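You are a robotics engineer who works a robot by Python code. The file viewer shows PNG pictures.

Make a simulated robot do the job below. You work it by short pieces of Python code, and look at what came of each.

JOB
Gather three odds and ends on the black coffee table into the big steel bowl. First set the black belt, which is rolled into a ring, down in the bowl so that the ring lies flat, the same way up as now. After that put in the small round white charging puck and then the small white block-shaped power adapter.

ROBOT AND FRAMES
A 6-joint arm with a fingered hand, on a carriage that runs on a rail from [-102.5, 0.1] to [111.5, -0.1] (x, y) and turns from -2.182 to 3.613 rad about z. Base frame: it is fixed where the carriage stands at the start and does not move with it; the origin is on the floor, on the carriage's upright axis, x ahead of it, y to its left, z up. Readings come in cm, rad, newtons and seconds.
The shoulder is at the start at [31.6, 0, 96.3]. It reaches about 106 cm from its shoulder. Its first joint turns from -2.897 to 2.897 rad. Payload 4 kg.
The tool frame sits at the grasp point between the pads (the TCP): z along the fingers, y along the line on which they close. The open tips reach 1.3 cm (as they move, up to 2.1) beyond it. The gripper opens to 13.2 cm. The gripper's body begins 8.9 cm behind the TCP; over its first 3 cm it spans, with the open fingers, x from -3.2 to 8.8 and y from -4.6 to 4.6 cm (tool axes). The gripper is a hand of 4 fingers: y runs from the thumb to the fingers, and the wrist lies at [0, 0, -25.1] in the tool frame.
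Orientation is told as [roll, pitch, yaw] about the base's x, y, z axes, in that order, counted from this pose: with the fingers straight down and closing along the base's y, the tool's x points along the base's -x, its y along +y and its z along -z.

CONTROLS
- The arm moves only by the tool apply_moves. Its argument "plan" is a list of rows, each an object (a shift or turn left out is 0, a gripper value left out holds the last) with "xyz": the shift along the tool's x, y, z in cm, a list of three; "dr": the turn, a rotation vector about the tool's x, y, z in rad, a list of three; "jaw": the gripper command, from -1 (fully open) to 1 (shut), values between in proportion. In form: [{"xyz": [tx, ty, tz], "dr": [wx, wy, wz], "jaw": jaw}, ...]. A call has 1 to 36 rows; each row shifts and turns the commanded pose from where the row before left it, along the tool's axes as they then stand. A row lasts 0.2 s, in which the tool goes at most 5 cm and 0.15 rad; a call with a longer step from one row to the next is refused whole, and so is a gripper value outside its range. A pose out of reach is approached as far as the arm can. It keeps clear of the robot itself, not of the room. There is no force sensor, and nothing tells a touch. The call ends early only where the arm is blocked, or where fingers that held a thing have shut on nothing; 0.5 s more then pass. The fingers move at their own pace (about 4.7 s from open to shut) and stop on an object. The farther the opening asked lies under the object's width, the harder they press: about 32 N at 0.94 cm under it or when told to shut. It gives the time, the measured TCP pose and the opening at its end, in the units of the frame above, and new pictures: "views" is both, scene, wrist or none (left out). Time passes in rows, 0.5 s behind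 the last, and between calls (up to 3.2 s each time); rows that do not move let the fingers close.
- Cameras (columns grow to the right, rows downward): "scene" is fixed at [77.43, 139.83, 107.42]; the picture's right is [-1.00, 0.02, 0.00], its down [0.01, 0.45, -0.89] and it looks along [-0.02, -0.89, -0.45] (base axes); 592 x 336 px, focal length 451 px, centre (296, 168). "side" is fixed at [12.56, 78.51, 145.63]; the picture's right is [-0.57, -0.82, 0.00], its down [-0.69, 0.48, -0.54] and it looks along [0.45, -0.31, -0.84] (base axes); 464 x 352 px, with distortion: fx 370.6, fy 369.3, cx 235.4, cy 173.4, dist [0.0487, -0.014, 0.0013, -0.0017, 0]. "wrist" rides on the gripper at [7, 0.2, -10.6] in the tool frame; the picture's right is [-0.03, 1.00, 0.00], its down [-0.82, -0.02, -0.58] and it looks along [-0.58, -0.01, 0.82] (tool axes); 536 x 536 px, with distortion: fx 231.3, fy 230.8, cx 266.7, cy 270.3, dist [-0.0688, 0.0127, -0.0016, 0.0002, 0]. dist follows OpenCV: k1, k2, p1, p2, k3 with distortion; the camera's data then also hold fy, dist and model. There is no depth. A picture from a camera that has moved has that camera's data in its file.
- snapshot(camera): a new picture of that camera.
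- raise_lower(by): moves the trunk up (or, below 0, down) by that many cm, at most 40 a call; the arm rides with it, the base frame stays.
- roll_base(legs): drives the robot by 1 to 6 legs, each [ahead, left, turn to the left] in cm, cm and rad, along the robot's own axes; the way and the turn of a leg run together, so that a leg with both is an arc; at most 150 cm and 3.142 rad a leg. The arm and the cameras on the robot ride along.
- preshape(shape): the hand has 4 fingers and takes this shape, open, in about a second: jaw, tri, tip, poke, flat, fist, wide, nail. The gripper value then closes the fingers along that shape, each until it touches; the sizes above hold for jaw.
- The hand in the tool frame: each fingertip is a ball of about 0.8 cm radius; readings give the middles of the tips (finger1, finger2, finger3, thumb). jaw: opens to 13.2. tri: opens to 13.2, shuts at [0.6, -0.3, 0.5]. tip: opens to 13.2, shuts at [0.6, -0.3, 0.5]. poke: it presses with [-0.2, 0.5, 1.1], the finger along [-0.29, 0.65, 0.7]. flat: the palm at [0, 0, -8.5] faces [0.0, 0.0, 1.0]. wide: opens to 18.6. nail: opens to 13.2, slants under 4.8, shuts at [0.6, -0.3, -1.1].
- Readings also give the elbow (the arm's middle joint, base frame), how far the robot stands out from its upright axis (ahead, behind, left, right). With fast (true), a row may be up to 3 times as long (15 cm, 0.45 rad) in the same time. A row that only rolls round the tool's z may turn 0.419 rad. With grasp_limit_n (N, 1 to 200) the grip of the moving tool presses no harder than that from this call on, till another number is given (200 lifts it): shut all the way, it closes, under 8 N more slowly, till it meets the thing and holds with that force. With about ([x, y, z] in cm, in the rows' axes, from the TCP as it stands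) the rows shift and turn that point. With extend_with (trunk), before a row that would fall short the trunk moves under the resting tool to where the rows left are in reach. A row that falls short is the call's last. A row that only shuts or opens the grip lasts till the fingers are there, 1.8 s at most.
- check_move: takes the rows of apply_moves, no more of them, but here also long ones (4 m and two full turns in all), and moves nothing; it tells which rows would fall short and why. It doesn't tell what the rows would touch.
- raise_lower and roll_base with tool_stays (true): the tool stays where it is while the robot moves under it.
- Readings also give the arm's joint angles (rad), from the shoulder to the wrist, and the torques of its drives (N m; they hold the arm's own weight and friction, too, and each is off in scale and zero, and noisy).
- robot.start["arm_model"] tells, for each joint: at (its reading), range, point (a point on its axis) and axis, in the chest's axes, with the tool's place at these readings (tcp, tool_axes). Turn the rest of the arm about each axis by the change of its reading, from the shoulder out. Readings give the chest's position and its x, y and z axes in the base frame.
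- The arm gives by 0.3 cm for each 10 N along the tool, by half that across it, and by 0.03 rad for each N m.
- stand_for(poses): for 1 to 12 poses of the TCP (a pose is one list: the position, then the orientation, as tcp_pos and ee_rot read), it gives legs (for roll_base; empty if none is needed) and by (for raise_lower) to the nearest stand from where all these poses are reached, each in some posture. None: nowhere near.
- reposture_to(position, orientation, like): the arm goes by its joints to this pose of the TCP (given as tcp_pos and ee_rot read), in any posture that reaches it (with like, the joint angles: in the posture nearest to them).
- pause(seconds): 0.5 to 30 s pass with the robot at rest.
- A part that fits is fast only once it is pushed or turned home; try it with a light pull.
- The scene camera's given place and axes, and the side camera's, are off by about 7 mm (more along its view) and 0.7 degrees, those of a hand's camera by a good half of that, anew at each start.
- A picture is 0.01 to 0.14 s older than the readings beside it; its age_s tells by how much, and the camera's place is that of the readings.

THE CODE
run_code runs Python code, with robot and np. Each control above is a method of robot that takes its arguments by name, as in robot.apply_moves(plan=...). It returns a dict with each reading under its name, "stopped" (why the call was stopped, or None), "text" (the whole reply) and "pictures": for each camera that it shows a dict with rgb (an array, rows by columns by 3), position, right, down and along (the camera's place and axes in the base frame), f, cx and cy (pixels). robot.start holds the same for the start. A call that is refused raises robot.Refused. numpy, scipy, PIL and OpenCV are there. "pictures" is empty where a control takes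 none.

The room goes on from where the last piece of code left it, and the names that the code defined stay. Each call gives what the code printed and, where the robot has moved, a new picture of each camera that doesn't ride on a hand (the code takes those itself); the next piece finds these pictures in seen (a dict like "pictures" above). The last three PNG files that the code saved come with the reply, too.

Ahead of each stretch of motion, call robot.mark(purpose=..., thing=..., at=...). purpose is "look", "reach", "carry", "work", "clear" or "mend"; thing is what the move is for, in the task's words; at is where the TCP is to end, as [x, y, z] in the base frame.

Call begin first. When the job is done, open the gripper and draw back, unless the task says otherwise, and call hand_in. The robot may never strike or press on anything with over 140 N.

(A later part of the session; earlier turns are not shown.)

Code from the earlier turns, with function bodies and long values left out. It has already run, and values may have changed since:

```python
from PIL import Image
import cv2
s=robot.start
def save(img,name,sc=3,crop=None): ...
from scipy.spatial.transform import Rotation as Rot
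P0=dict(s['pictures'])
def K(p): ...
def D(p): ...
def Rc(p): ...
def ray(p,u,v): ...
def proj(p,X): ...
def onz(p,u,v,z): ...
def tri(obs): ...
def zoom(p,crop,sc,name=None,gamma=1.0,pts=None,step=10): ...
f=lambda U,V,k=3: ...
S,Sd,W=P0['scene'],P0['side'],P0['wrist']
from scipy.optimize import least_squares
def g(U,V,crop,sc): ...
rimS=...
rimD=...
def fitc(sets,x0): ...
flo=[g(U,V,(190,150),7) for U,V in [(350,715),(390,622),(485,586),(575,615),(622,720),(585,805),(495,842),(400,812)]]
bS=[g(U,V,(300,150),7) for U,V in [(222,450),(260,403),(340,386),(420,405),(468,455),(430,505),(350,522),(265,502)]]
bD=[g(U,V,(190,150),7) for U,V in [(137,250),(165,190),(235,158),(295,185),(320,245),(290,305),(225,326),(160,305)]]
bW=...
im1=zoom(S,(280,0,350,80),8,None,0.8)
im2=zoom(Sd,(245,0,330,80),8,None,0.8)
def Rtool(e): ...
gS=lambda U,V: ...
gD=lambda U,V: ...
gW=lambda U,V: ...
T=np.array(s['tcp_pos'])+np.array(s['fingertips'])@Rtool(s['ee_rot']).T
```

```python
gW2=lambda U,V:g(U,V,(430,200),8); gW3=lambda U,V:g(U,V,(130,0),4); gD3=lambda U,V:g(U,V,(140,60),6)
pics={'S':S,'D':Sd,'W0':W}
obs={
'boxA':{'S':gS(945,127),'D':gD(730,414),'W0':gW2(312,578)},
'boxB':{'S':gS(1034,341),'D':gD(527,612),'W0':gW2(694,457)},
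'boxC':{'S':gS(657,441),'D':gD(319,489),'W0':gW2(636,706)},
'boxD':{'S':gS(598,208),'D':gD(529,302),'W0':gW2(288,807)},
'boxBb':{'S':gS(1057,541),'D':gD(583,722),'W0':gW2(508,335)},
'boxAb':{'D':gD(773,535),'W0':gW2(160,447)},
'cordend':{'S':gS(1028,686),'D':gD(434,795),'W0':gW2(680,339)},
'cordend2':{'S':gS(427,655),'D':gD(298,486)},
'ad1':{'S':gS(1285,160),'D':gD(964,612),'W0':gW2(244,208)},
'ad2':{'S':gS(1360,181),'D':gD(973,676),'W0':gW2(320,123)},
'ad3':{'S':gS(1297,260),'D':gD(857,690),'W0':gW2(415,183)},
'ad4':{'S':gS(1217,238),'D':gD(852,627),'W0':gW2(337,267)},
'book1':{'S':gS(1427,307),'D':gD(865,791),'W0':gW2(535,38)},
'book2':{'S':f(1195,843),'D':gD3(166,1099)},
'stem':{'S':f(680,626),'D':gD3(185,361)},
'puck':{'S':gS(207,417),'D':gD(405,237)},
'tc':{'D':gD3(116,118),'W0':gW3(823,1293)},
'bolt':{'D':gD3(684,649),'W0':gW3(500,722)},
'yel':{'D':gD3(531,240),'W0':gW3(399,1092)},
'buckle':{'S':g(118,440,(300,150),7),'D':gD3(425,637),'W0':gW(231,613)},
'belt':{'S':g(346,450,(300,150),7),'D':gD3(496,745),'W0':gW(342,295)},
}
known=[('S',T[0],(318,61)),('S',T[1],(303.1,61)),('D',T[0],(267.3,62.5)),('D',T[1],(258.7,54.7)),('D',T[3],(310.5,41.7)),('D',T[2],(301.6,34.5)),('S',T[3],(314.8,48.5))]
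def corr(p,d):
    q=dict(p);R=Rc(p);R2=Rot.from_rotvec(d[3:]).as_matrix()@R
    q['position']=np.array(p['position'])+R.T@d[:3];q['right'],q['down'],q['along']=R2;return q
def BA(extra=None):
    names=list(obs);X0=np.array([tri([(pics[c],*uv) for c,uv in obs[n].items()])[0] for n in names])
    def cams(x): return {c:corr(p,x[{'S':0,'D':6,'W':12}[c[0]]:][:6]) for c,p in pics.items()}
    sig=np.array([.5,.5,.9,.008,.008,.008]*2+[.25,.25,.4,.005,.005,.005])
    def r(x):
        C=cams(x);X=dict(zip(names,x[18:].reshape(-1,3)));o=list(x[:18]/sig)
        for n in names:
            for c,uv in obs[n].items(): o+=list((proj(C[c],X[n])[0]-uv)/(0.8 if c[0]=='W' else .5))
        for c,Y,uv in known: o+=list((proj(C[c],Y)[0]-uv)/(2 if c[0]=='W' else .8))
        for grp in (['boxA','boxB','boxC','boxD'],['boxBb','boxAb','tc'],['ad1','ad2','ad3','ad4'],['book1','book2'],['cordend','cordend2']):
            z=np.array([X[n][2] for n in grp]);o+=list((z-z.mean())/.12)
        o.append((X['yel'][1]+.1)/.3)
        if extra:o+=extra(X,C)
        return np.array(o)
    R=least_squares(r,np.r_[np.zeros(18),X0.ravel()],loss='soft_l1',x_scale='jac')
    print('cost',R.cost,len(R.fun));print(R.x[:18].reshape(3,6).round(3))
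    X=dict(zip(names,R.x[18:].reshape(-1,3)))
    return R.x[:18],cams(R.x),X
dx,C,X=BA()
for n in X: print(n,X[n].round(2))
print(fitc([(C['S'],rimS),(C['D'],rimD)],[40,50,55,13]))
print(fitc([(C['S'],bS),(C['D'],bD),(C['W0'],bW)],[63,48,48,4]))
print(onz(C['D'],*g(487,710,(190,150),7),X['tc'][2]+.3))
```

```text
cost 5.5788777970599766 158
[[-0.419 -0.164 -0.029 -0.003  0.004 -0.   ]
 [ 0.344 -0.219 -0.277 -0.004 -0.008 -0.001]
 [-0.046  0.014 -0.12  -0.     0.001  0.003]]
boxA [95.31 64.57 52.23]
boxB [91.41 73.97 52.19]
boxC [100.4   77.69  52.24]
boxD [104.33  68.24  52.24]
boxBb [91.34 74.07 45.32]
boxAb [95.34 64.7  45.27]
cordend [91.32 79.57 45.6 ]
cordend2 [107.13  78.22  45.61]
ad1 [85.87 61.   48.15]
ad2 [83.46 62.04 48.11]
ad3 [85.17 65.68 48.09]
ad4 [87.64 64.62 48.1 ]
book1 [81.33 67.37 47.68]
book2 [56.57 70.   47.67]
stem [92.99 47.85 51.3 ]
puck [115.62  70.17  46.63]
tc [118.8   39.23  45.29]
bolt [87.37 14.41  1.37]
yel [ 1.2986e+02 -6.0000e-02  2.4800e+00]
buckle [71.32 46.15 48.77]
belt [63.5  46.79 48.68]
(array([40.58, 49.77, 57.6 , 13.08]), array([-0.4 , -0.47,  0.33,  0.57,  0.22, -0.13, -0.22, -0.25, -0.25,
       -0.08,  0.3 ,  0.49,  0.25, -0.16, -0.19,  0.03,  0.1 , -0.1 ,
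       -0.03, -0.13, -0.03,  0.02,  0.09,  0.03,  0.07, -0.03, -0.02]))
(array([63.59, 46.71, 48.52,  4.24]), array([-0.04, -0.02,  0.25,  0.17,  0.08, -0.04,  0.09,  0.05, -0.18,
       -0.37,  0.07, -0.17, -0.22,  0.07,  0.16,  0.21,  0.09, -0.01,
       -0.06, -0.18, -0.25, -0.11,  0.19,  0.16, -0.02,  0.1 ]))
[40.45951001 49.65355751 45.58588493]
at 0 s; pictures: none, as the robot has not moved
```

```python
BC=np.array([40.5,49.7]);ZT=45.3
sil=[g(U,V,(300,150),7) for U,V in [(722,400),(745,470),(790,530),(850,580),(1430,440),(1405,490),(1370,540),(1315,590),(1210,640),(1100,662)]]
zs=np.arange(45.3,58,1.)
rr=np.array([[np.linalg.norm(onz(C['S'],u,v,z)[:2]-BC) for z in zs] for u,v in sil])
print(zs-ZT);print(rr.round(1));print(rr.min(0).round(1))
for nm,uv,z in [('buckle base top',gW(226,490),48.5),('buckle tip top',gW(231,613),48.5),('buckle base bot',gW(167,487),45.5),('buckle tip bot',gW(175,597),45.5),('strap end',gW(265,487),48.6)]:
    print(nm,onz(C['W0'],*uv,z).round(2))
print('shelf foot',onz(C['D'],*gD3(1030,178),0),onz(C['D'],*gD3(1280,395),0))
print('dumbbell',onz(C['S'],*gS(330,165),ZT),onz(C['S'],*gS(440,165),ZT),'cord',onz(C['S'],*gS(245,570),ZT+.3),onz(C['S'],*gS(120,625),ZT+.3))
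poses=[[115.6,70.2,46,0,0,0],[115.6,70.2,64,0,0,0],[40.5,49.7,50,0,0,0],[40.5,49.7,66,0,0,0],[85.5,63.3,46.5,0,0,1.12]]
print(robot.stand_for(poses=poses))
print(robot.stand_for(poses=[[63.5,46.7,47.5,0,0,.35],[39,49.7,48,0,0,.35],[39,49.7,66,0,0,.35]]))
```

```text
[ 0.  1.  2.  3.  4.  5.  6.  7.  8.  9. 10. 11. 12.]
[[13.7 12.7 11.8 11.2 10.7 10.5 10.6 10.9 11.5 12.3 13.3 14.4 15.6]
 [10.3  9.7  9.5  9.5  9.8 10.3 11.  12.  13.  14.2 15.4 16.7 18.1]
 [ 7.7  7.8  8.2  8.8  9.7 10.7 11.9 13.1 14.4 15.8 17.1 18.5 20. ]
 [ 5.9  6.7  7.6  8.8 10.  11.3 12.7 14.1 15.5 17.  18.4 19.9 21.3]
 [19.6 18.2 16.8 15.6 14.4 13.4 12.6 12.  11.7 11.6 11.8 12.3 13. ]
 [16.2 15.  13.9 13.  12.2 11.6 11.3 11.2 11.4 11.9 12.6 13.5 14.5]
 [13.1 12.1 11.4 10.9 10.6 10.6 10.8 11.3 12.  12.9 13.9 15.1 16.3]
 [ 9.9  9.5  9.3  9.4  9.8 10.4 11.2 12.2 13.3 14.5 15.7 17.1 18.4]
 [ 6.6  7.1  7.9  8.8  9.9 11.2 12.4 13.8 15.2 16.6 18.  19.4 20.9]
 [ 5.4  6.6  8.   9.4 10.8 12.2 13.7 15.1 16.6 18.1 19.6 21.  22.5]]
[ 5.4  6.6  7.6  8.8  9.7 10.3 10.6 10.9 11.4 11.6 11.8 12.3 13. ]
buckle base top [68.13 45.17 48.5 ]
buckle tip top [71.35 46.36 48.5 ]
buckle base bot [68.27 45.03 45.5 ]
buckle tip bot [71.32 46.19 45.5 ]
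strap end [68.04 46.23 48.6 ]
shelf foot [112.21121448 -43.67461153   0.        ] [ 80.21271204 -43.86565888   0.        ]
dumbbell [116.90489482  56.82938462  45.3       ] [113.36652711  56.89871311  45.3       ] cord [112.9864146  75.0563555  45.6      ] [115.5645825   76.99654044  45.6       ]
{'stopped': None, 'text': 'legs: [[67.55, -0.04, 0.0], [0.0, 0.0, 1.047]]\nby: 10.0', 'legs': [[67.55, -0.04, 0.0], [0.0, 0.0, 1.047]], 'by': 10.0, 'pictures': {}}
{'stopped': None, 'text': 'legs: []\nby: 0.0', 'legs': [], 'by': 0.0, 'pictures': {}}
at 0 s; pictures: scene, side
```

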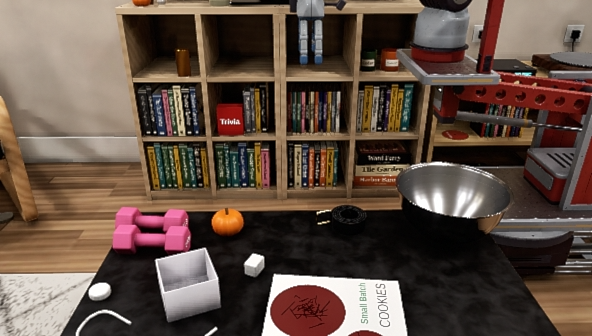

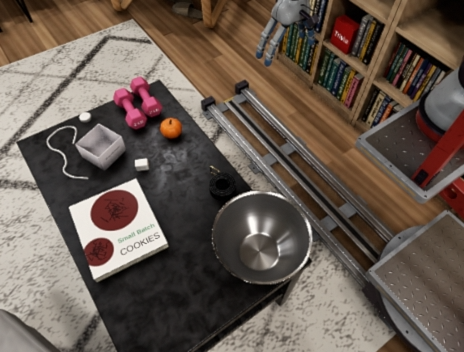

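```python
from scipy.interpolate import BSpline
from scipy.spatial.transform import Slerp
cur=s
def jw(w): return float(np.clip(1-2*w/13.2,-1,1))
def mkrows(ctrl,yaw=None,jaw=None,vmax=4.0,acc=1.2,vend=None,st=None,rot=None,rspan=(0,1)):
    st=st or cur
    P=np.array([st['tcp_pos']]+[list(c) for c in ctrl],float);n=len(P);k=min(2,n-1)
    t=np.r_[[0]*k,np.linspace(0,1,n-k+1),[1]*k];Q=BSpline(t,P,k)(np.linspace(0,1,600))
    sl=np.r_[0,np.cumsum(np.linalg.norm(np.diff(Q,axis=0),axis=1))];L=sl[-1]
    R0=Rtool(st['ee_rot']);R1=Rtool(rot) if rot is not None else (R0 if yaw is None else Rtool([0,0,yaw]))
    ang=np.linalg.norm(Rot.from_matrix(R0.T@R1).as_rotvec())
    if ang>1e-3: vmax=min(vmax,0.135*L*(rspan[1]-rspan[0])/ang)
    ss=np.linspace(0,L,2001);sm=(ss[1:]+ss[:-1])/2
    v=np.minimum(vmax,np.minimum(np.sqrt(2*acc*sm),np.sqrt(2*(vend or acc)*(L-sm))))
    tt=np.r_[0,np.cumsum(np.diff(ss)/v)];N=int(np.ceil(tt[-1]))
    si=np.interp(np.linspace(0,tt[-1],N+1),tt,ss)
    pts=np.array([np.interp(si,sl,Q[:,i]) for i in range(3)]).T
    Rs=Slerp([0,1],Rot.from_matrix([R0,R1]))(np.clip((si/L-rspan[0])/(rspan[1]-rspan[0]),0,1)).as_matrix()
    rows=[]
    for i in range(N):
        r={'xyz':(Rs[i].T@(pts[i+1]-pts[i])).round(4).tolist(),'dr':Rot.from_matrix(Rs[i].T@Rs[i+1]).as_rotvec().round(5).tolist()}
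        if jaw is not None:r['jaw']=jaw
        rows.append(r)
    return rows,pts
def show(r):
    for k in ('stopped','t','tcp_pos','ee_rot','grip_width','fingertips','joint angles','joint torques','robot x, y, heading','chest position'): print(k,r.get(k))
def run(rows,**kw):
    global cur
    cur=robot.apply_moves(plan=rows,**kw);show(cur);return cur
rows,pts=mkrows([[64.5,45,76],[63.55,46.7,60]],yaw=.35,jaw=jw(11))
print(pts.round(1));ck=robot.check_move(plan=rows);print(ck['text'])
robot.mark(purpose='reach',thing='black belt',at=[63.55,46.7,48.1])
r=run(rows,views='wrist')
W1=r['pictures']['wrist'];S1=robot.snapshot(camera='scene')['pictures']['scene'];D1=robot.snapshot(camera='side')['pictures']['side'];r1=r
circ=lambda c,R,z,n=36:[[c[0]+R*np.cos(a),c[1]+R*np.sin(a),z] for a in np.linspace(0,2*np.pi,n,endpoint=False)]
zoom(corr(W1,dx[12:]),(0,0,536,536),2,'a.png',0.7,pts=circ((63.55,46.7),4.2,48.6),step=50)
```

```text
[[72.4 19.7 81.8]
 [72.2 20.3 81.7]
 [71.7 22.  81.3]
 [70.8 24.7 80.5]
 [69.7 28.2 79.3]
 [68.6 31.7 77.9]
 [67.5 35.1 76.2]
 [66.5 38.3 74.1]
 [65.5 41.2 71.6]
 [64.7 43.6 68.6]
 [64.1 45.4 65.2]
 [63.7 46.3 62.4]
 [63.6 46.6 60.6]
 [63.6 46.7 60. ]]
every row is in reach
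fingertips at the last pose, as now bent (base frame): [[59.2, 53.0, 59.5], [62.6, 54.3, 59.5], [67.6, 40.4, 59.5], [64.3, 39.1, 59.5]]
stopped None
t 3.0
tcp_pos [63.41, 46.61, 59.95]
ee_rot [-0.002, 0.002, 0.353]
grip_width 10.87
fingertips [[1.81, 6.25, 0.52], [-1.78, 6.35, 0.55], [-1.83, -6.27, 0.47], [1.79, -6.31, 0.5]]
joint angles [-0.974, 0.956, 0.0, 1.745, -0.003, 0.443, -0.946]
joint torques [1.26, -25.98, -0.3, -5.01, -0.17, 0.03, 0.07]
robot x, y, heading [-0.1, 0.39, 0.003]
chest position [31.6, -0.05, 96.36]
at 3 s; pictures: scene, side, a.png
```

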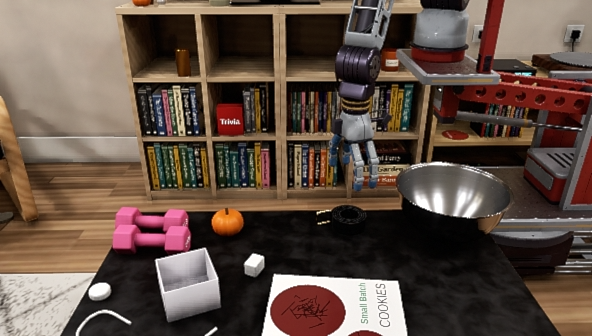

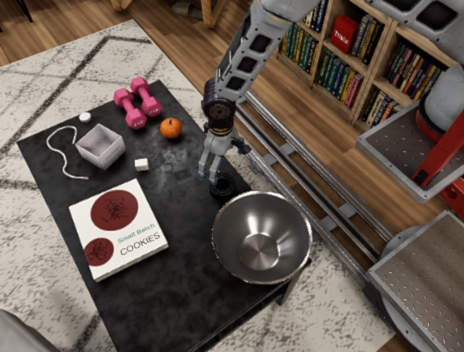

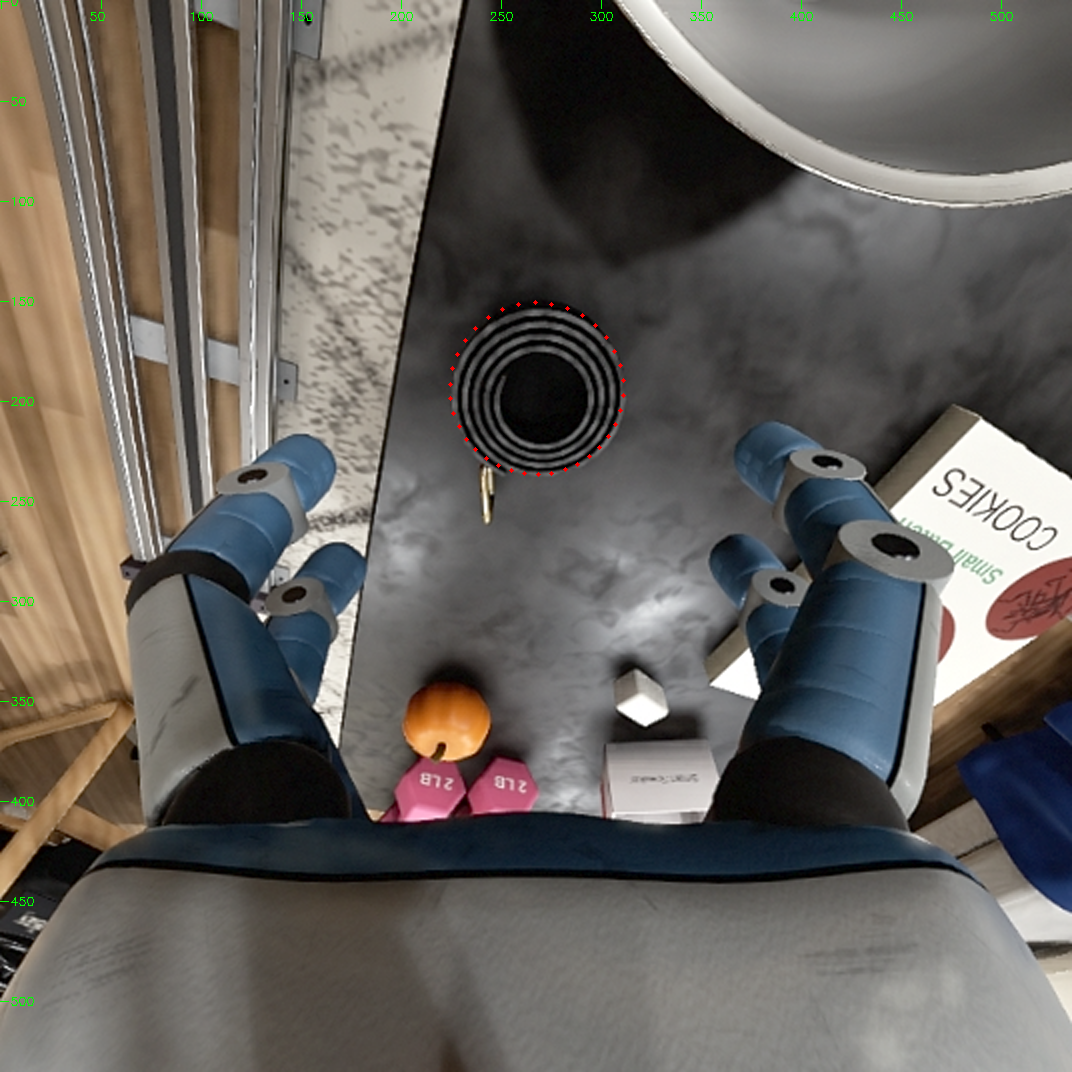

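```python
W1c=corr(W1,dx[12:])
zoom(W1c,(210,135,330,275),8,'a.png',0.6,pts=[X['buckle']])
zoom(W1c,(190,310,380,420),7,'b.png',0.8,pts=[X[n] for n in X])
T1=np.array(r1['tcp_pos'])+np.array(r1['fingertips'])@Rtool(r1['ee_rot']).T
zoom(corr(S1,dx[:6]),(300,110,410,245),8,'c.png',0.6,pts=list(T1)+circ((63.55,46.7),4.15,45.3))
bW1=[f(U,V,2) for U,V in [(452,398),(478,332),(540,308),(600,332),(624,392),(603,446),(545,471),(475,453)]]
print(fitc([(W1c,bW1),(C['W0'],bW)],[63,48,48,4]))
rW1=[f(U,V,2) for U,V in [(615,5),(680,82),(780,162),(880,199),(970,208),(1065,197)]]
print(fitc([(C['S'],rimS),(C['D'],rimD),(W1c,rW1)],[40,50,55,13]))
```

```text
(array([63.73, 46.81, 48.31,  4.24]), array([-0.02, -0.08, -0.1 ,  0.  ,  0.03,  0.02, -0.25,  0.15,  0.06,
        0.06,  0.08, -0.  , -0.09, -0.  ,  0.2 ,  0.09, -0.14, -0.01]))
(array([40.58, 49.74, 57.59, 13.08]), array([-0.4 , -0.47,  0.34,  0.58,  0.22, -0.12, -0.21, -0.24, -0.25,
       -0.08,  0.29,  0.49,  0.25, -0.17, -0.17,  0.05,  0.11, -0.1 ,
       -0.04, -0.15, -0.05,  0.  ,  0.08,  0.03,  0.08, -0.02, -0.  ,
        0.04,  0.04,  0.07, -0.01, -0.07, -0.1 ]))
at 3 s; pictures: a.png, b.png, c.png
```

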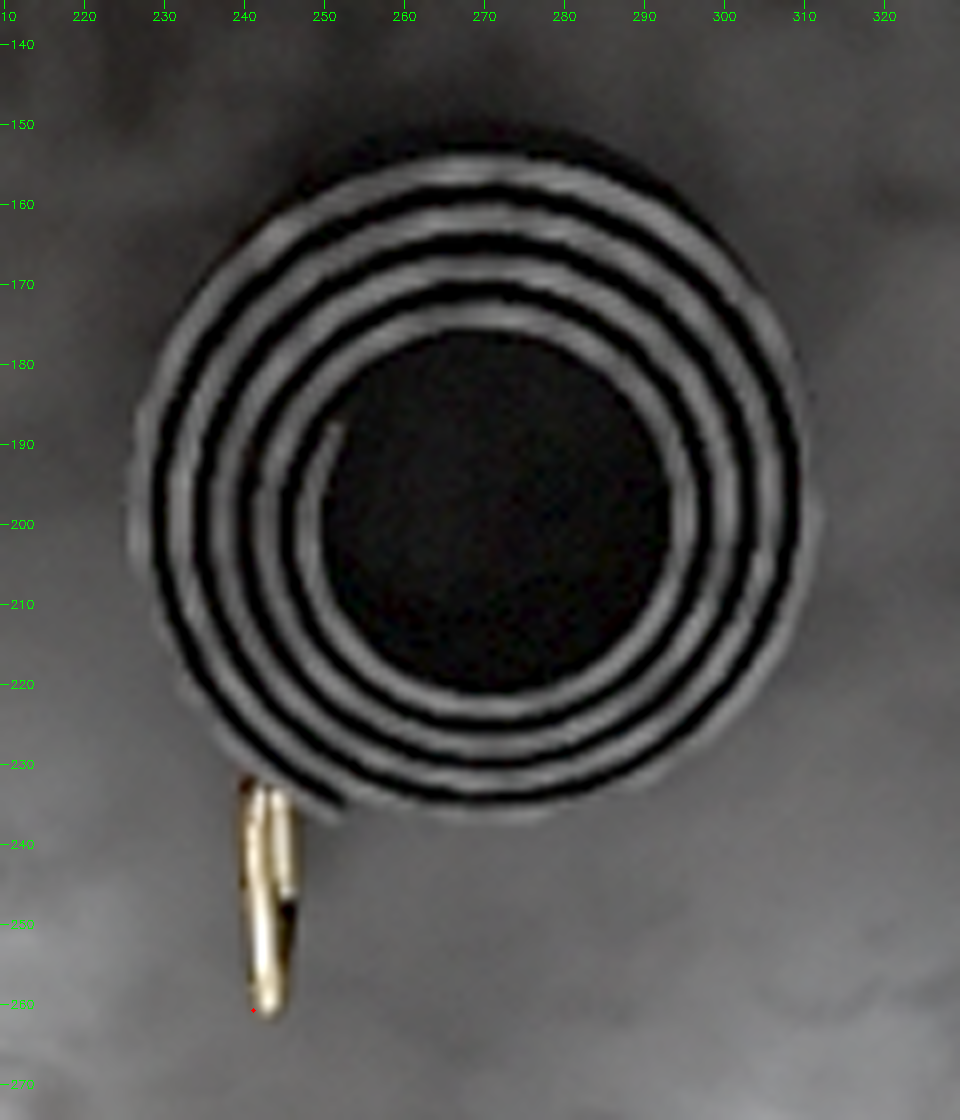

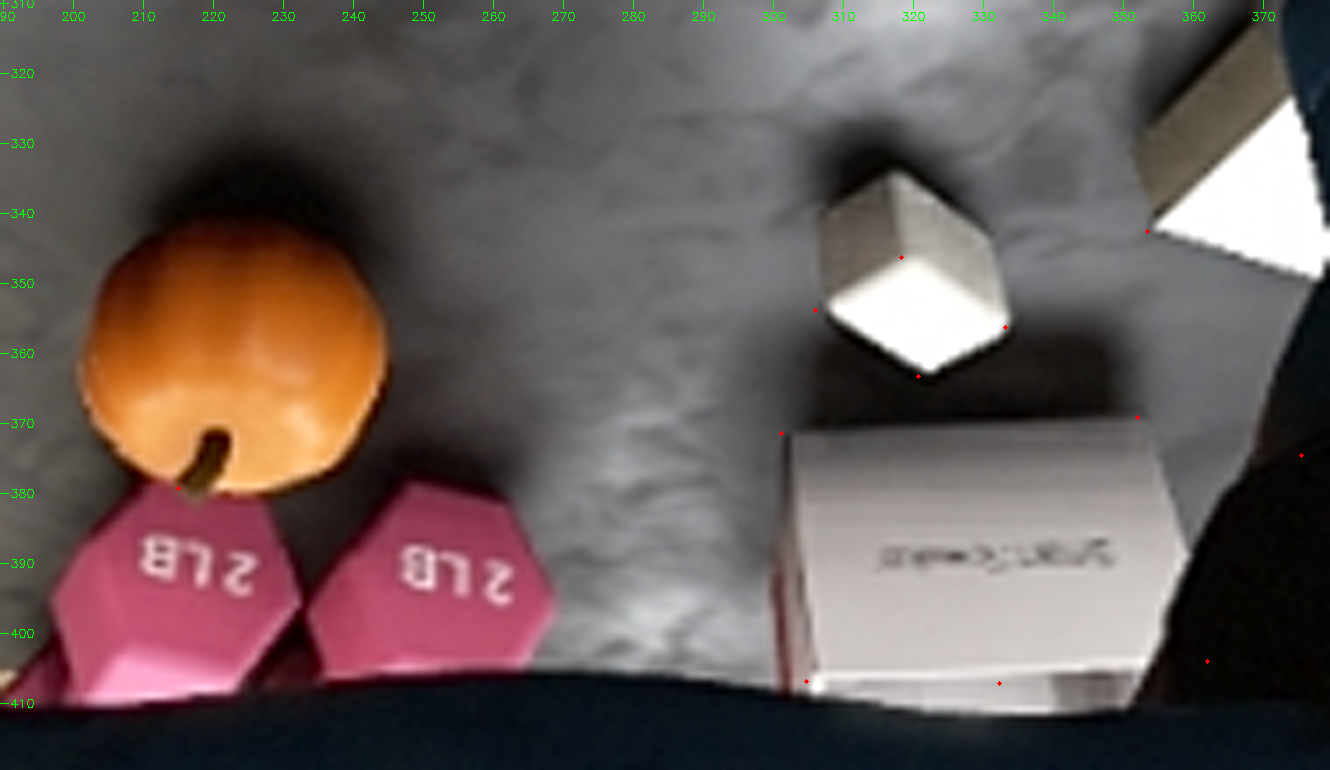

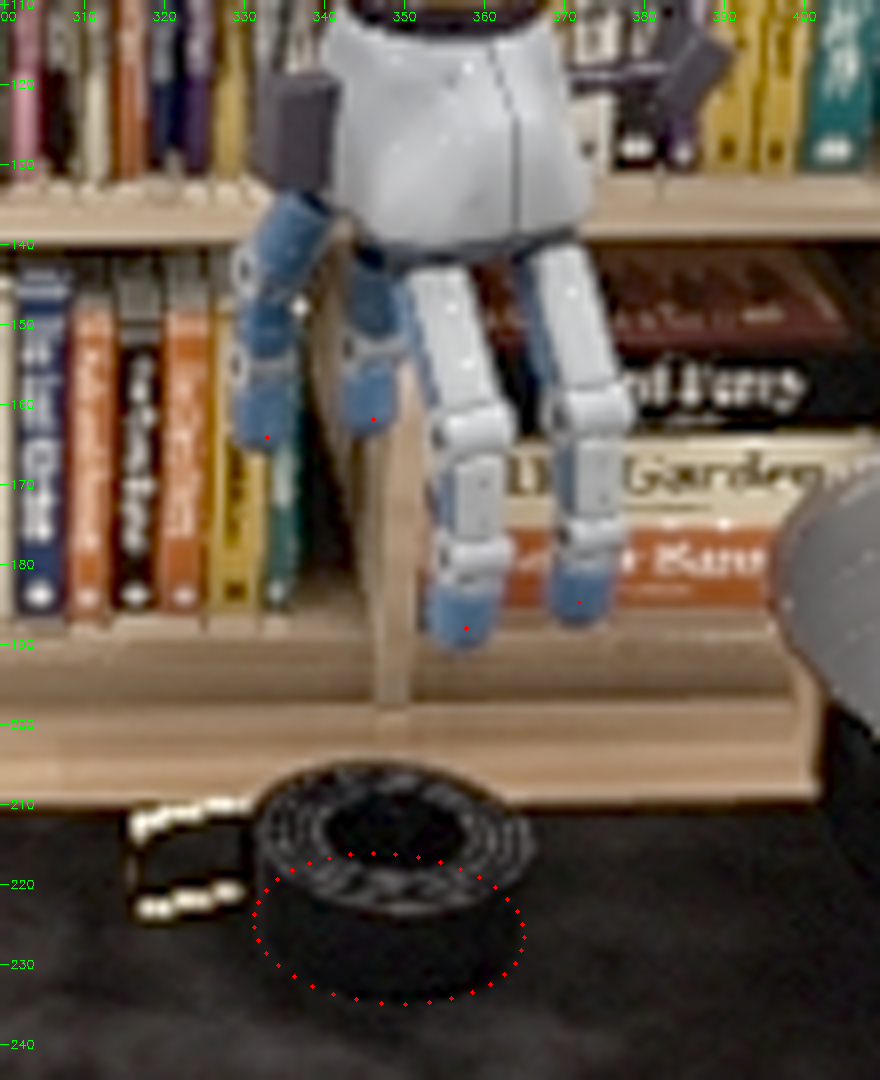

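```python
robot.mark(purpose='reach',thing='black belt',at=[63.6,46.8,47.85])
rows,pts=mkrows([[63.6,46.8,54],[63.6,46.8,47.85]],yaw=.35,vmax=3,vend=.7)
rows+=[{'jaw':1}]
r=run(rows,views='wrist',grasp_limit_n=16);r2=r
W2=corr(r['pictures']['wrist'],dx[12:])
zoom(W2,(0,0,536,536),2,'a.png',0.6,pts=circ((63.6,46.8),4.2,48.5),step=50)
def snapS(): return corr(robot.snapshot(camera='scene')['pictures']['scene'],dx[:6])
def snapD(): return corr(robot.snapshot(camera='side')['pictures']['side'],dx[6:12])
def snapW(): return corr(robot.snapshot(camera='wrist')['pictures']['wrist'],dx[12:])
zoom(snapS(),(300,130,430,250),8,'b.png',0.6)
```

```text
stopped None
t 8.8
tcp_pos [63.76, 46.91, 47.94]
ee_rot [0.003, 0.001, 0.35]
grip_width 7.0
fingertips [[1.78, 5.45, 0.71], [-1.84, 5.58, 0.6], [-1.83, -3.6, 0.51], [1.8, -3.43, 0.48]]
joint angles [-0.972, 1.213, 0.0, 1.606, 0.005, 0.321, -0.956]
joint torques [1.61, -26.37, -0.44, -3.44, -0.23, 0.18, 0.1]
robot x, y, heading [-0.1, 0.39, 0.003]
chest position [31.59, -0.05, 96.36]
at 9 s; pictures: scene, side, a.png, b.png
```

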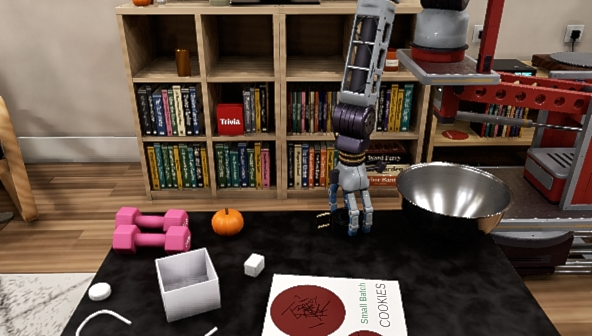

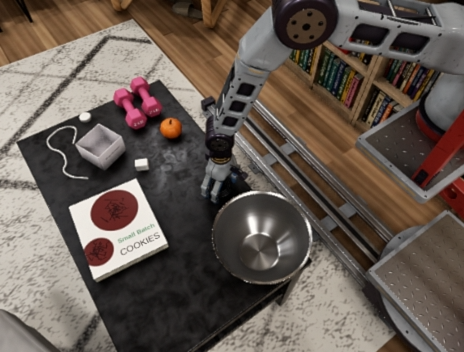

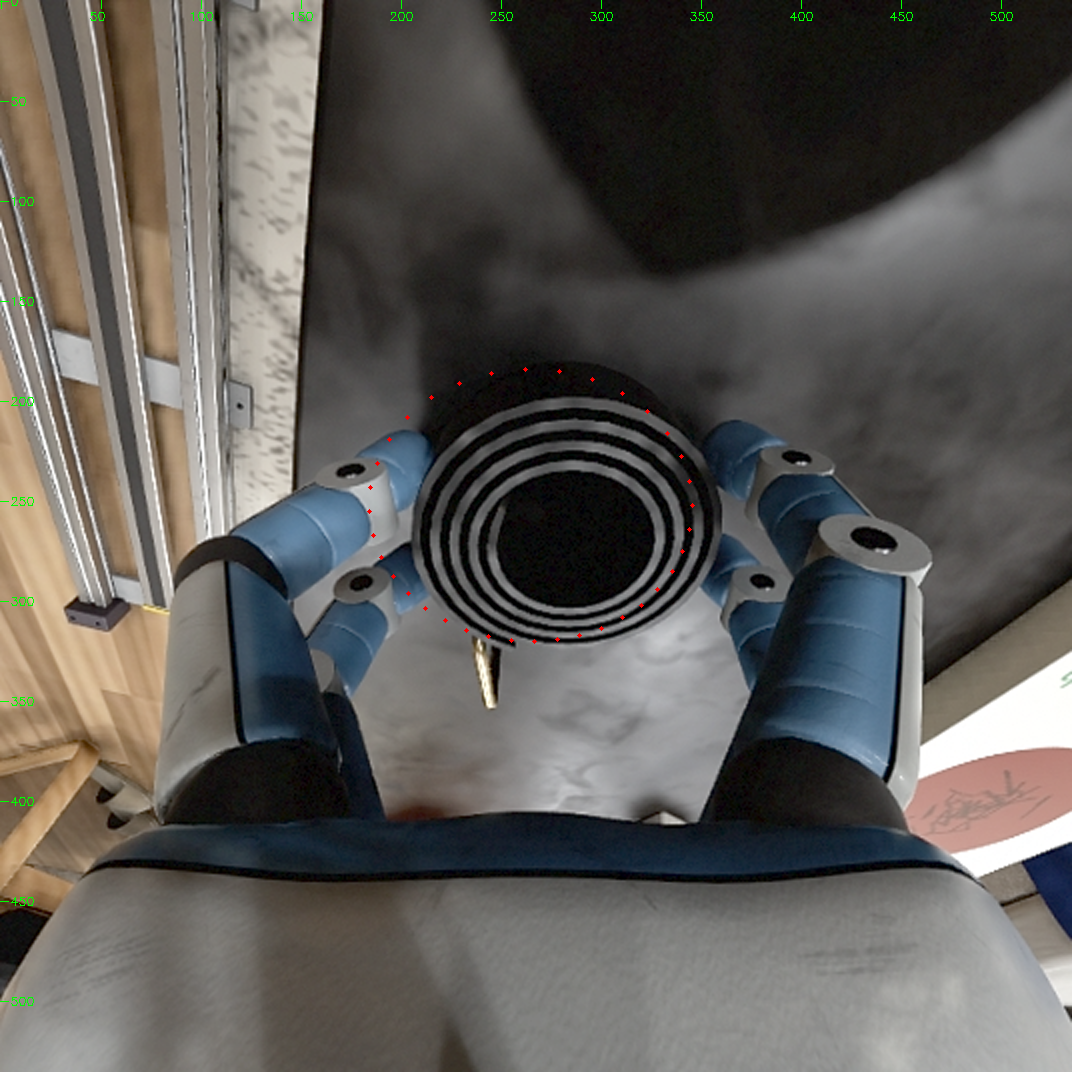

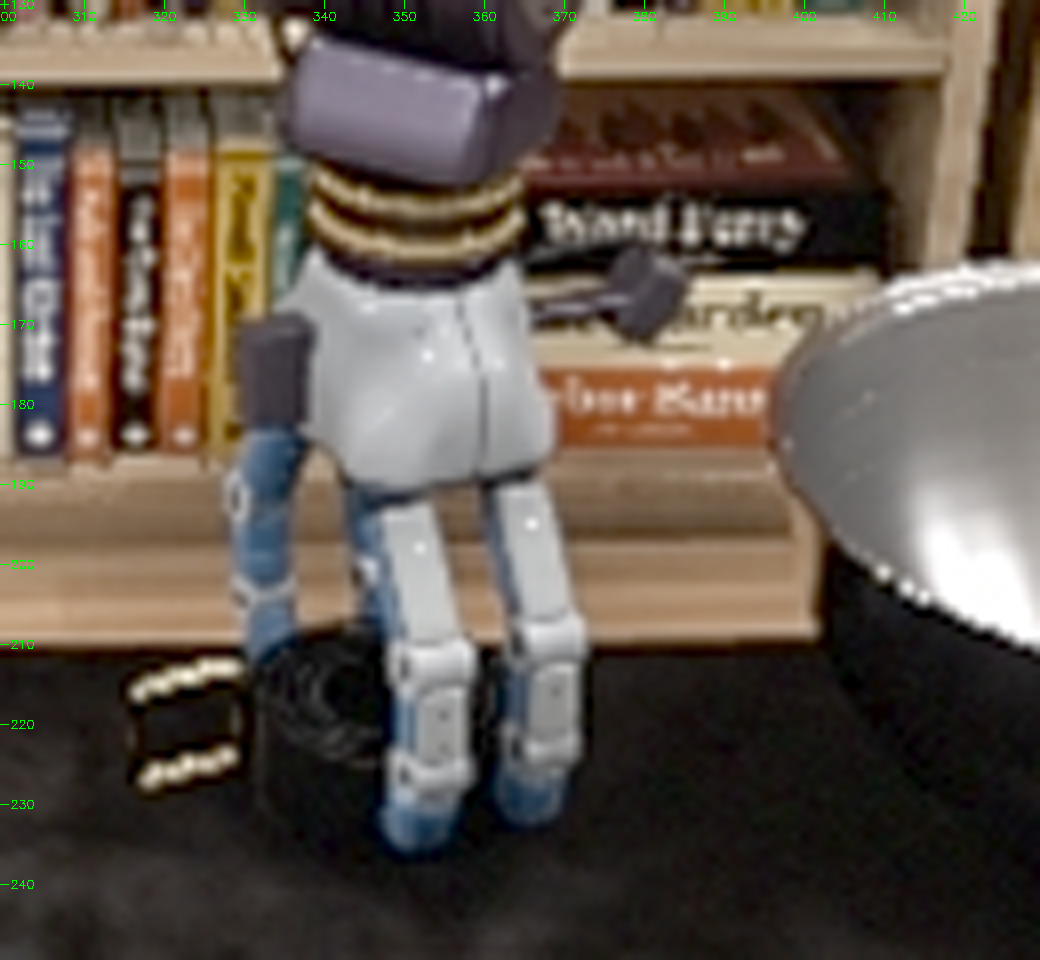

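```python
bW2=[f(U,V,2) for U,V in [(417,545),(455,450),(570,397),(675,440),(716,528),(675,608),(570,643),(460,618)]]
for z in (47.8,48.1,48.4,48.7):
    Q=np.array([onz(W2,u,v,z) for u,v in bW2])
    R=least_squares(lambda x:np.hypot(Q[:,0]-x[0],Q[:,1]-x[1])-x[2],[63,47,4]);print(z,R.x.round(2),R.fun.round(2),'buckle',onz(W2,*f(492,707,2),z).round(2))
    Q=np.array([onz(W1c,u,v,z) for u,v in bW1])
    R=least_squares(lambda x:np.hypot(Q[:,0]-x[0],Q[:,1]-x[1])-x[2],[63,47,4]);print('   W1',R.x.round(2),R.fun.round(2))
T2=np.array(r2['tcp_pos'])+np.array(r2['fingertips'])@Rtool(r2['ee_rot']).T;print(T2,T2.mean(0))
zoom(W2,(180,160,400,370),5,'a.png',0.5)
```

```text
47.8 [64.21 48.07  4.27] [ 0.02 -0.09  0.08 -0.08  0.02  0.11 -0.19  0.12] buckle [72.35 48.15 47.8 ]
   W1 [63.89 46.86  4.3 ] [ 0.01 -0.06 -0.07  0.04  0.06  0.06 -0.23  0.18]
48.1 [64.01 47.98  4.15] [ 0.02 -0.09  0.08 -0.08  0.02  0.11 -0.18  0.12] buckle [71.93 48.05 48.1 ]
   W1 [63.8  46.83  4.24] [ 0.01 -0.06 -0.07  0.04  0.06  0.06 -0.22  0.18]
48.4 [63.82 47.88  4.03] [ 0.02 -0.09  0.08 -0.07  0.02  0.1  -0.17  0.12] buckle [71.51 47.95 48.4 ]
   W1 [63.7  46.8   4.19] [ 0.01 -0.05 -0.06  0.04  0.06  0.05 -0.22  0.18]
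48.7 [63.62 47.79  3.91] [ 0.02 -0.09  0.08 -0.07  0.02  0.1  -0.17  0.11] buckle [71.08 47.86 48.7 ]
   W1 [63.61 46.76  4.13] [ 0.01 -0.05 -0.06  0.04  0.06  0.05 -0.22  0.17]
[[60.2177508  51.42096347 47.24813352]
 [63.57391866 52.78409867 47.35490297]
 [66.7124639  44.15703478 47.41737257]
 [63.24430981 43.07193493 47.45151242]] [63.43711079 47.85850796 47.36798037]
at 9 s; pictures: a.png
```

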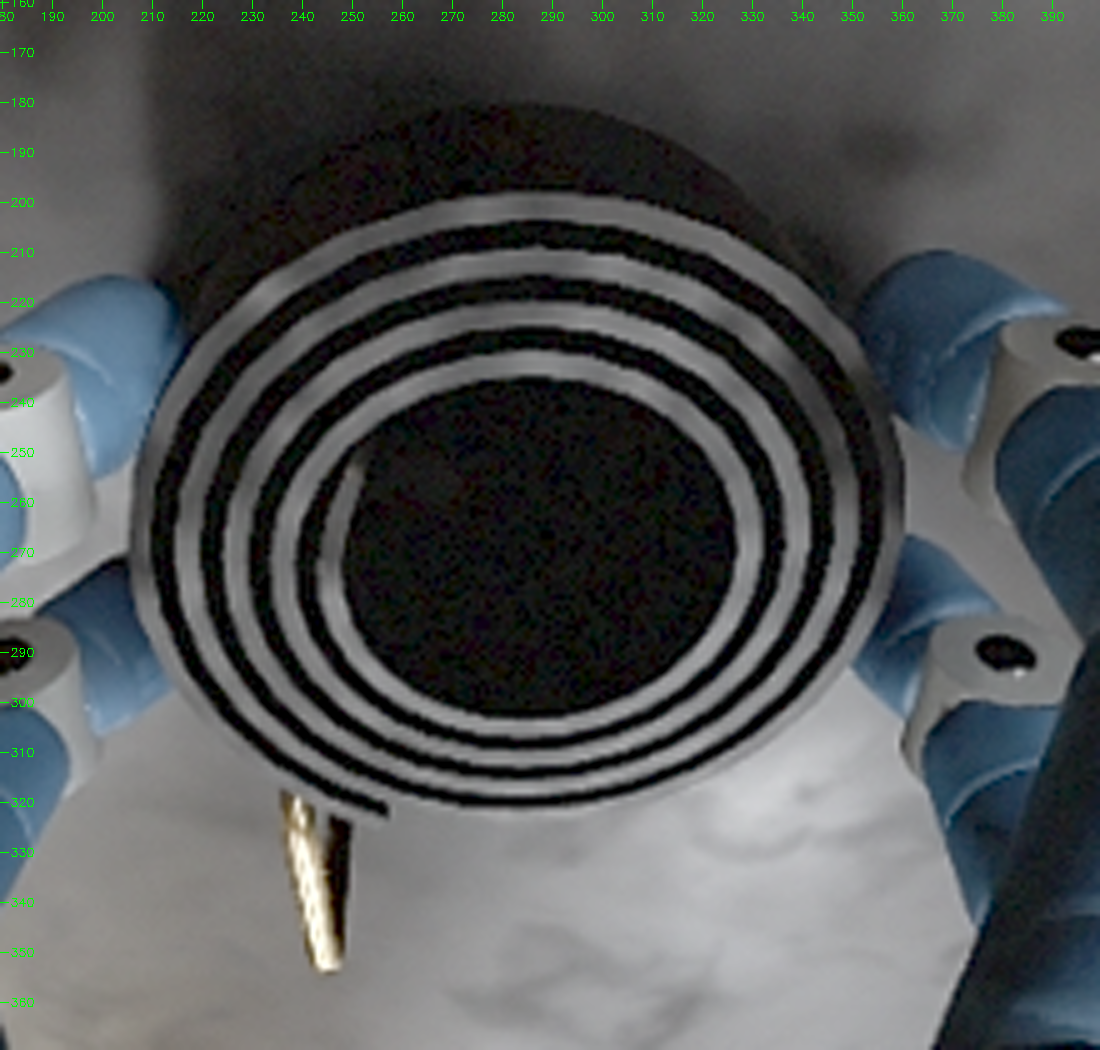

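```python
BC=np.array([40.55,49.72])
rows,pts=mkrows([[63.76,46.9,66],[39.4,48.76,67.5],[39.4,48.76,57]],yaw=.35,vmax=3.6,acc=.9)
body=np.array(circ((-.25,.96),4.3,-2.7)+[[7.6,1,-2.7],[5,0,-2.7],[-8.3,-3,9]]+list(T2-r2['tcp_pos']))
def rimclear(pts,body):
    Q=(pts[:,None]+body[None]);return np.hypot(np.linalg.norm(Q[...,:2]-BC,axis=2)-12.8,Q[...,2]-57.3).min(1)
cl=rimclear(pts,body);print(np.c_[pts,cl].round(1))
print(robot.check_move(plan=rows)['text'])
assert cl.min()>2.2
robot.mark(purpose='carry',thing='black belt',at=[39.4,48.76,48.5])
r=run(rows,views='wrist');r3=r
W3raw=r['pictures']['wrist'];W3=corr(W3raw,dx[12:])
zoom(W3,(0,0,536,536),2,'a.png',0.8,pts=circ(BC,5.5,45.6)+circ(BC,13.08,57.6)+[[*BC,45.6]],step=50)
S3=snapS();zoom(S3,(380,110,520,250),7,'b.png',0.6)
```

```text
[[63.8 46.9 47.9  3.2]
 [63.8 46.9 48.4  3.2]
 [63.7 46.9 49.8  3.5]
 [63.6 46.9 52.1  4.9]
 [63.1 47.  55.3  6.9]
 [62.2 47.  58.7  4.6]
 [60.6 47.1 61.9  3.3]
 [58.1 47.3 64.5  4.5]
 [55.  47.6 66.1  6.1]
 [51.5 47.8 66.8  6.8]
 [47.9 48.1 66.7  6.7]
 [44.5 48.4 65.9  6. ]
 [41.6 48.6 63.9  5.7]
 [40.  48.7 61.1  5.9]
 [39.5 48.8 58.9  6.3]
 [39.4 48.8 57.5  6.8]
 [39.4 48.8 57.   7. ]]
every row is in reach
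fingertips at the last pose, as now bent (base frame): [[35.7, 53.3, 56.2], [39.0, 54.7, 56.3], [42.2, 46.1, 56.4], [38.7, 45.0, 56.4]]
stopped None
t 12.4
tcp_pos [39.38, 48.88, 56.97]
ee_rot [0.001, 0.001, 0.35]
grip_width 7.03
fingertips [[1.78, 5.45, 0.71], [-1.84, 5.58, 0.6], [-1.83, -3.6, 0.51], [1.8, -3.43, 0.48]]
joint angles [-1.414, 0.949, 0.0, 1.955, 0.002, 0.236, -0.511]
joint torques [1.36, -24.3, -0.29, -3.77, -0.05, -0.08, 0.08]
robot x, y, heading [-0.1, 0.39, 0.003]
chest position [31.6, -0.05, 96.36]
at 12 s; pictures: scene, side, a.png, b.png
```

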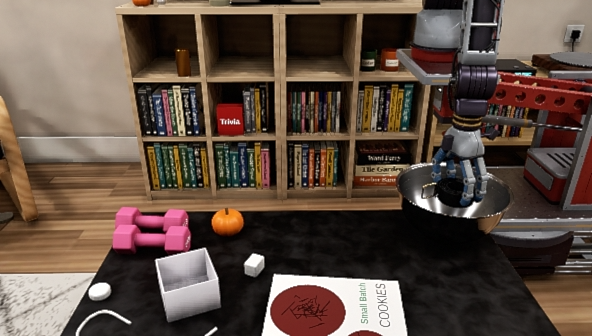

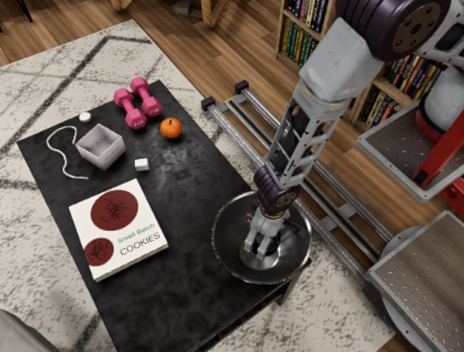

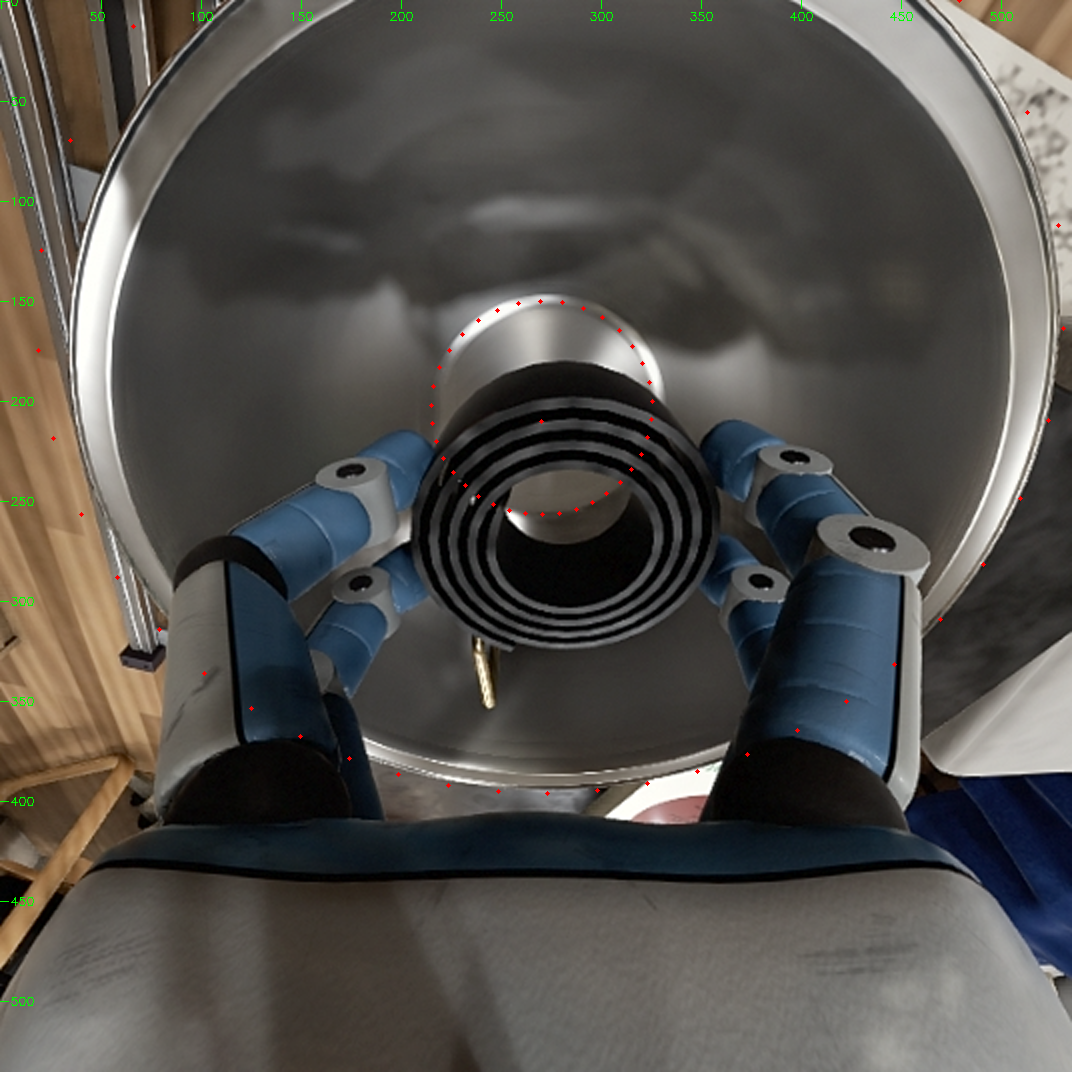

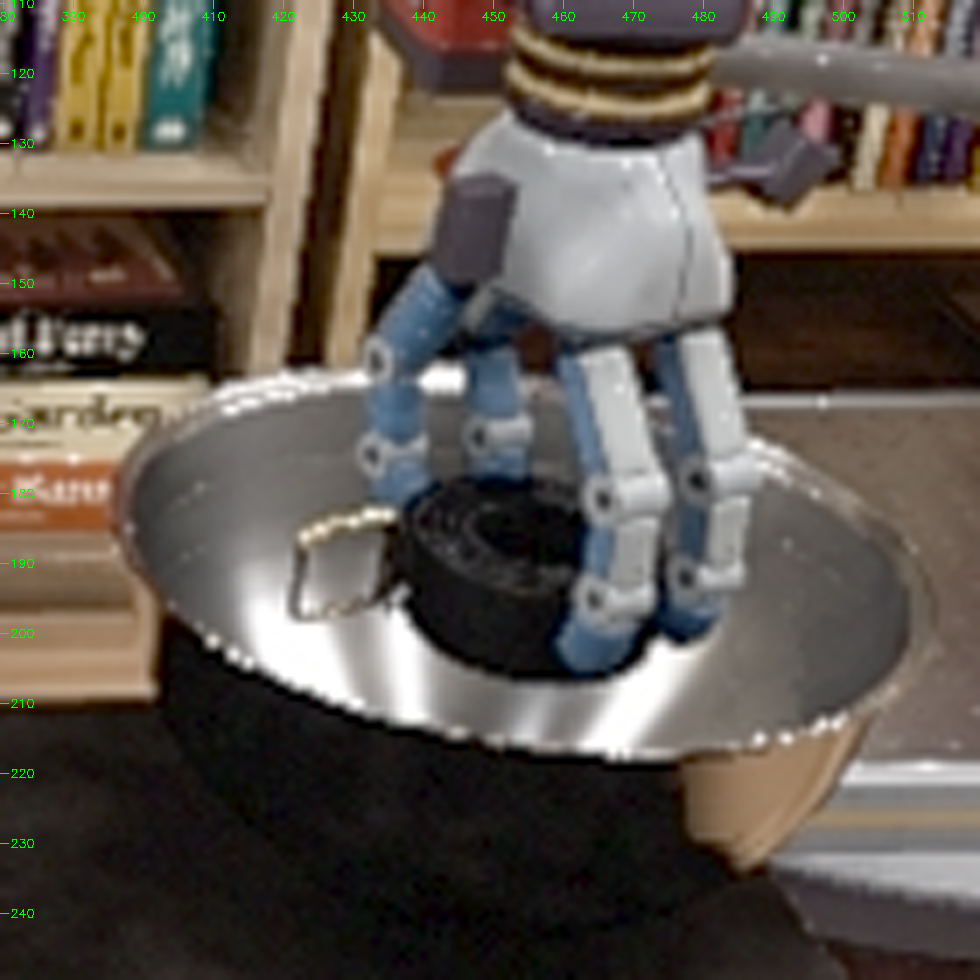

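```python
W2raw=r2['pictures']['wrist']
pics.update({'W1':W1,'W2':W2raw,'W3':W3raw})
gb=lambda U,V:g(U,V,(190,310),7); ga=lambda U,V:g(U,V,(210,135),8); g2=lambda U,V:g(U,V,(180,160),5)
for n,uv in {'ad1':gb(824,308),'ad2':gb(908,253),'ad3':gb(1012,325),'ad4':gb(930,376),'book1':gb(1152,230),'boxAb':gb(790,434),'boxBb':gb(1143,417),'boxA':gb(815,682),'stem':gb(192,487),'buckle':ga(268,1008)}.items(): obs[n]['W1']=uv
obs.pop('belt',None)
T3=np.array(r3['tcp_pos'])+np.array(r3['fingertips'])@Rtool(r3['ee_rot']).T
known+=[('S',T1[0],(371.8,184.3)),('S',T1[1],(357.2,187.3)),('S',T1[2],(332.6,163.0)),('S',T1[3],(345.7,160.8)),('S',T2[0],(365.3,229.7)),('S',T2[1],(351.3,233)),('S',T3[1],(463.5,202.2)),('S',T3[0],(477,198))]
rW3=[f(U,V,2) for U,V in [(226,2),(120,150),(78,280),(72,380),(100,520),(160,628),(450,780),(540,787),(650,779),(930,622),(1020,480),(1058,300),(1030,140),(948,3)]]
bW1=[ga(U,V) for U,V in [(128,520),(230,258),(480,153),(725,265),(822,520),(735,715),(500,822),(215,715)]]
bW2=[g2(U,V) for U,V in [(130,550),(240,310),(535,191),(800,300),(905,520),(800,715),(520,808),(235,735)]]
def lsc(Q):
    A=np.c_[2*Q[:,:2],np.ones(len(Q))];c=np.linalg.lstsq(A,(Q[:,:2]**2).sum(1),rcond=None)[0];return c[:2],np.sqrt(c[2]+c[:2]@c[:2])
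def BA2():
    names=list(obs);X0=np.array([tri([(pics[c],*uv) for c,uv in obs[n].items()])[0] for n in names])
    def cams(x): return {c:corr(p,x[{'S':0,'D':6,'W':12}[c[0]]:][:6]) for c,p in pics.items()}
    sig=np.array([.5,.5,.9,.008,.008,.008]*2+[.3,.3,.5,.006,.006,.006])
    def r(x):
        C=cams(x);X=dict(zip(names,x[26:].reshape(-1,3)));o=list(x[:18]/sig)
        for n in names:
            for c,uv in obs[n].items(): o+=list((proj(C[c],X[n])[0]-uv)/(0.9 if c[0]=='W' else .5))
        for c,Y,uv in known: o+=list((proj(C[c],Y)[0]-uv)/(2 if c[0]=='W' else .8))
        for grp in (['boxA','boxB','boxC','boxD'],['boxBb','boxAb','tc'],['ad1','ad2','ad3','ad4'],['book1','book2'],['cordend','cordend2']):
            z=np.array([X[n][2] for n in grp]);o+=list((z-z.mean())/.12)
        o.append((X['yel'][1]+.1)/.3)
        b=x[18:22];e=x[22:26]
        for c,pp,cc,sg in [('S',rimS,b,.3),('D',rimD,b,.2),('W1',rW1,b,.12),('W3',rW3,b,.12),('S',bS,e,.2),('D',bD,e,.25),('W0',bW,e,.15),('W1',bW1,e,.12),('W2',bW2,np.r_[T2.mean(0)[:2],e[2:]],.15)]:
            for u,v in pp:o.append((np.linalg.norm(onz(C[c],u,v,cc[2])[:2]-cc[:2])-cc[3])/sg)
        return np.array(o)
    R=least_squares(r,np.r_[dx,40.5,49.7,57.6,13,63.6,46.8,48.5,4.2,X0.ravel()],loss='soft_l1',x_scale='jac')
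    print('cost',R.cost,len(R.fun));print(R.x[:18].reshape(3,6).round(3));print(R.x[18:26].round(2))
    return R.x[:18],cams(R.x),dict(zip(names,R.x[26:].reshape(-1,3))),R.x[18:26]
dx,C,X,ci=BA2()
for n in X: print(n,X[n].round(2))
fl3=[f(U,V,2) for U,V in [(441,400),(470,335),(545,305),(620,333),(654,395),(530,514),(575,515),(615,495)]]
for z in (45.2,45.6,46): print(z,lsc(np.array([onz(C['W3'],u,v,z) for u,v in fl3])),lsc(np.array([onz(C['D'],u,v,z) for u,v in flo])))
zoom(C['W3'],(180,120,400,370),5,'a.png',0.8,pts=circ(ci[:2],5.4,45.6))
```

```text
cost 38.36498269460973 277
[[-0.194 -0.557 -0.44   0.001  0.005 -0.001]
 [ 0.362 -0.102 -0.682 -0.004 -0.007 -0.002]
 [ 0.015 -0.129 -0.473  0.001  0.002  0.   ]]
[40.33 49.93 57.55 13.03 63.49 46.87 48.49  4.24]
boxA [95.3  64.8  52.28]
boxB [91.37 74.2  52.25]
boxC [100.4   77.92  52.29]
boxD [104.35  68.45  52.28]
boxBb [91.31 74.32 45.34]
boxAb [95.31 64.94 45.3 ]
cordend [91.29 79.82 45.63]
cordend2 [107.16  78.47  45.63]
ad1 [85.82 61.23 48.15]
ad2 [83.39 62.26 48.1 ]
ad3 [85.11 65.91 48.09]
ad4 [87.59 64.88 48.13]
book1 [81.26 67.6  47.7 ]
book2 [56.43 70.23 47.69]
stem [92.99 48.04 51.28]
puck [115.7   70.39  46.62]
tc [118.86  39.34  45.3 ]
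bolt [87.3  14.47  1.19]
yel [ 1.3004e+02 -1.1000e-01  2.1700e+00]
buckle [71.17 46.31 48.69]
45.2 (array([40.55794109, 50.12331741]), np.float64(5.6192974598155345)) (array([40.40832966, 49.72545263]), np.float64(5.538918546379308))
45.6 (array([40.41574313, 50.06314667]), np.float64(5.521023018117187)) (array([40.29635816, 49.83884804]), np.float64(5.51699478172251))
46 (array([40.27354518, 50.00297593]), np.float64(5.422748576419378)) (array([40.18438667, 49.95224346]), np.float64(5.495071017066527))
at 12 s; pictures: a.png
```

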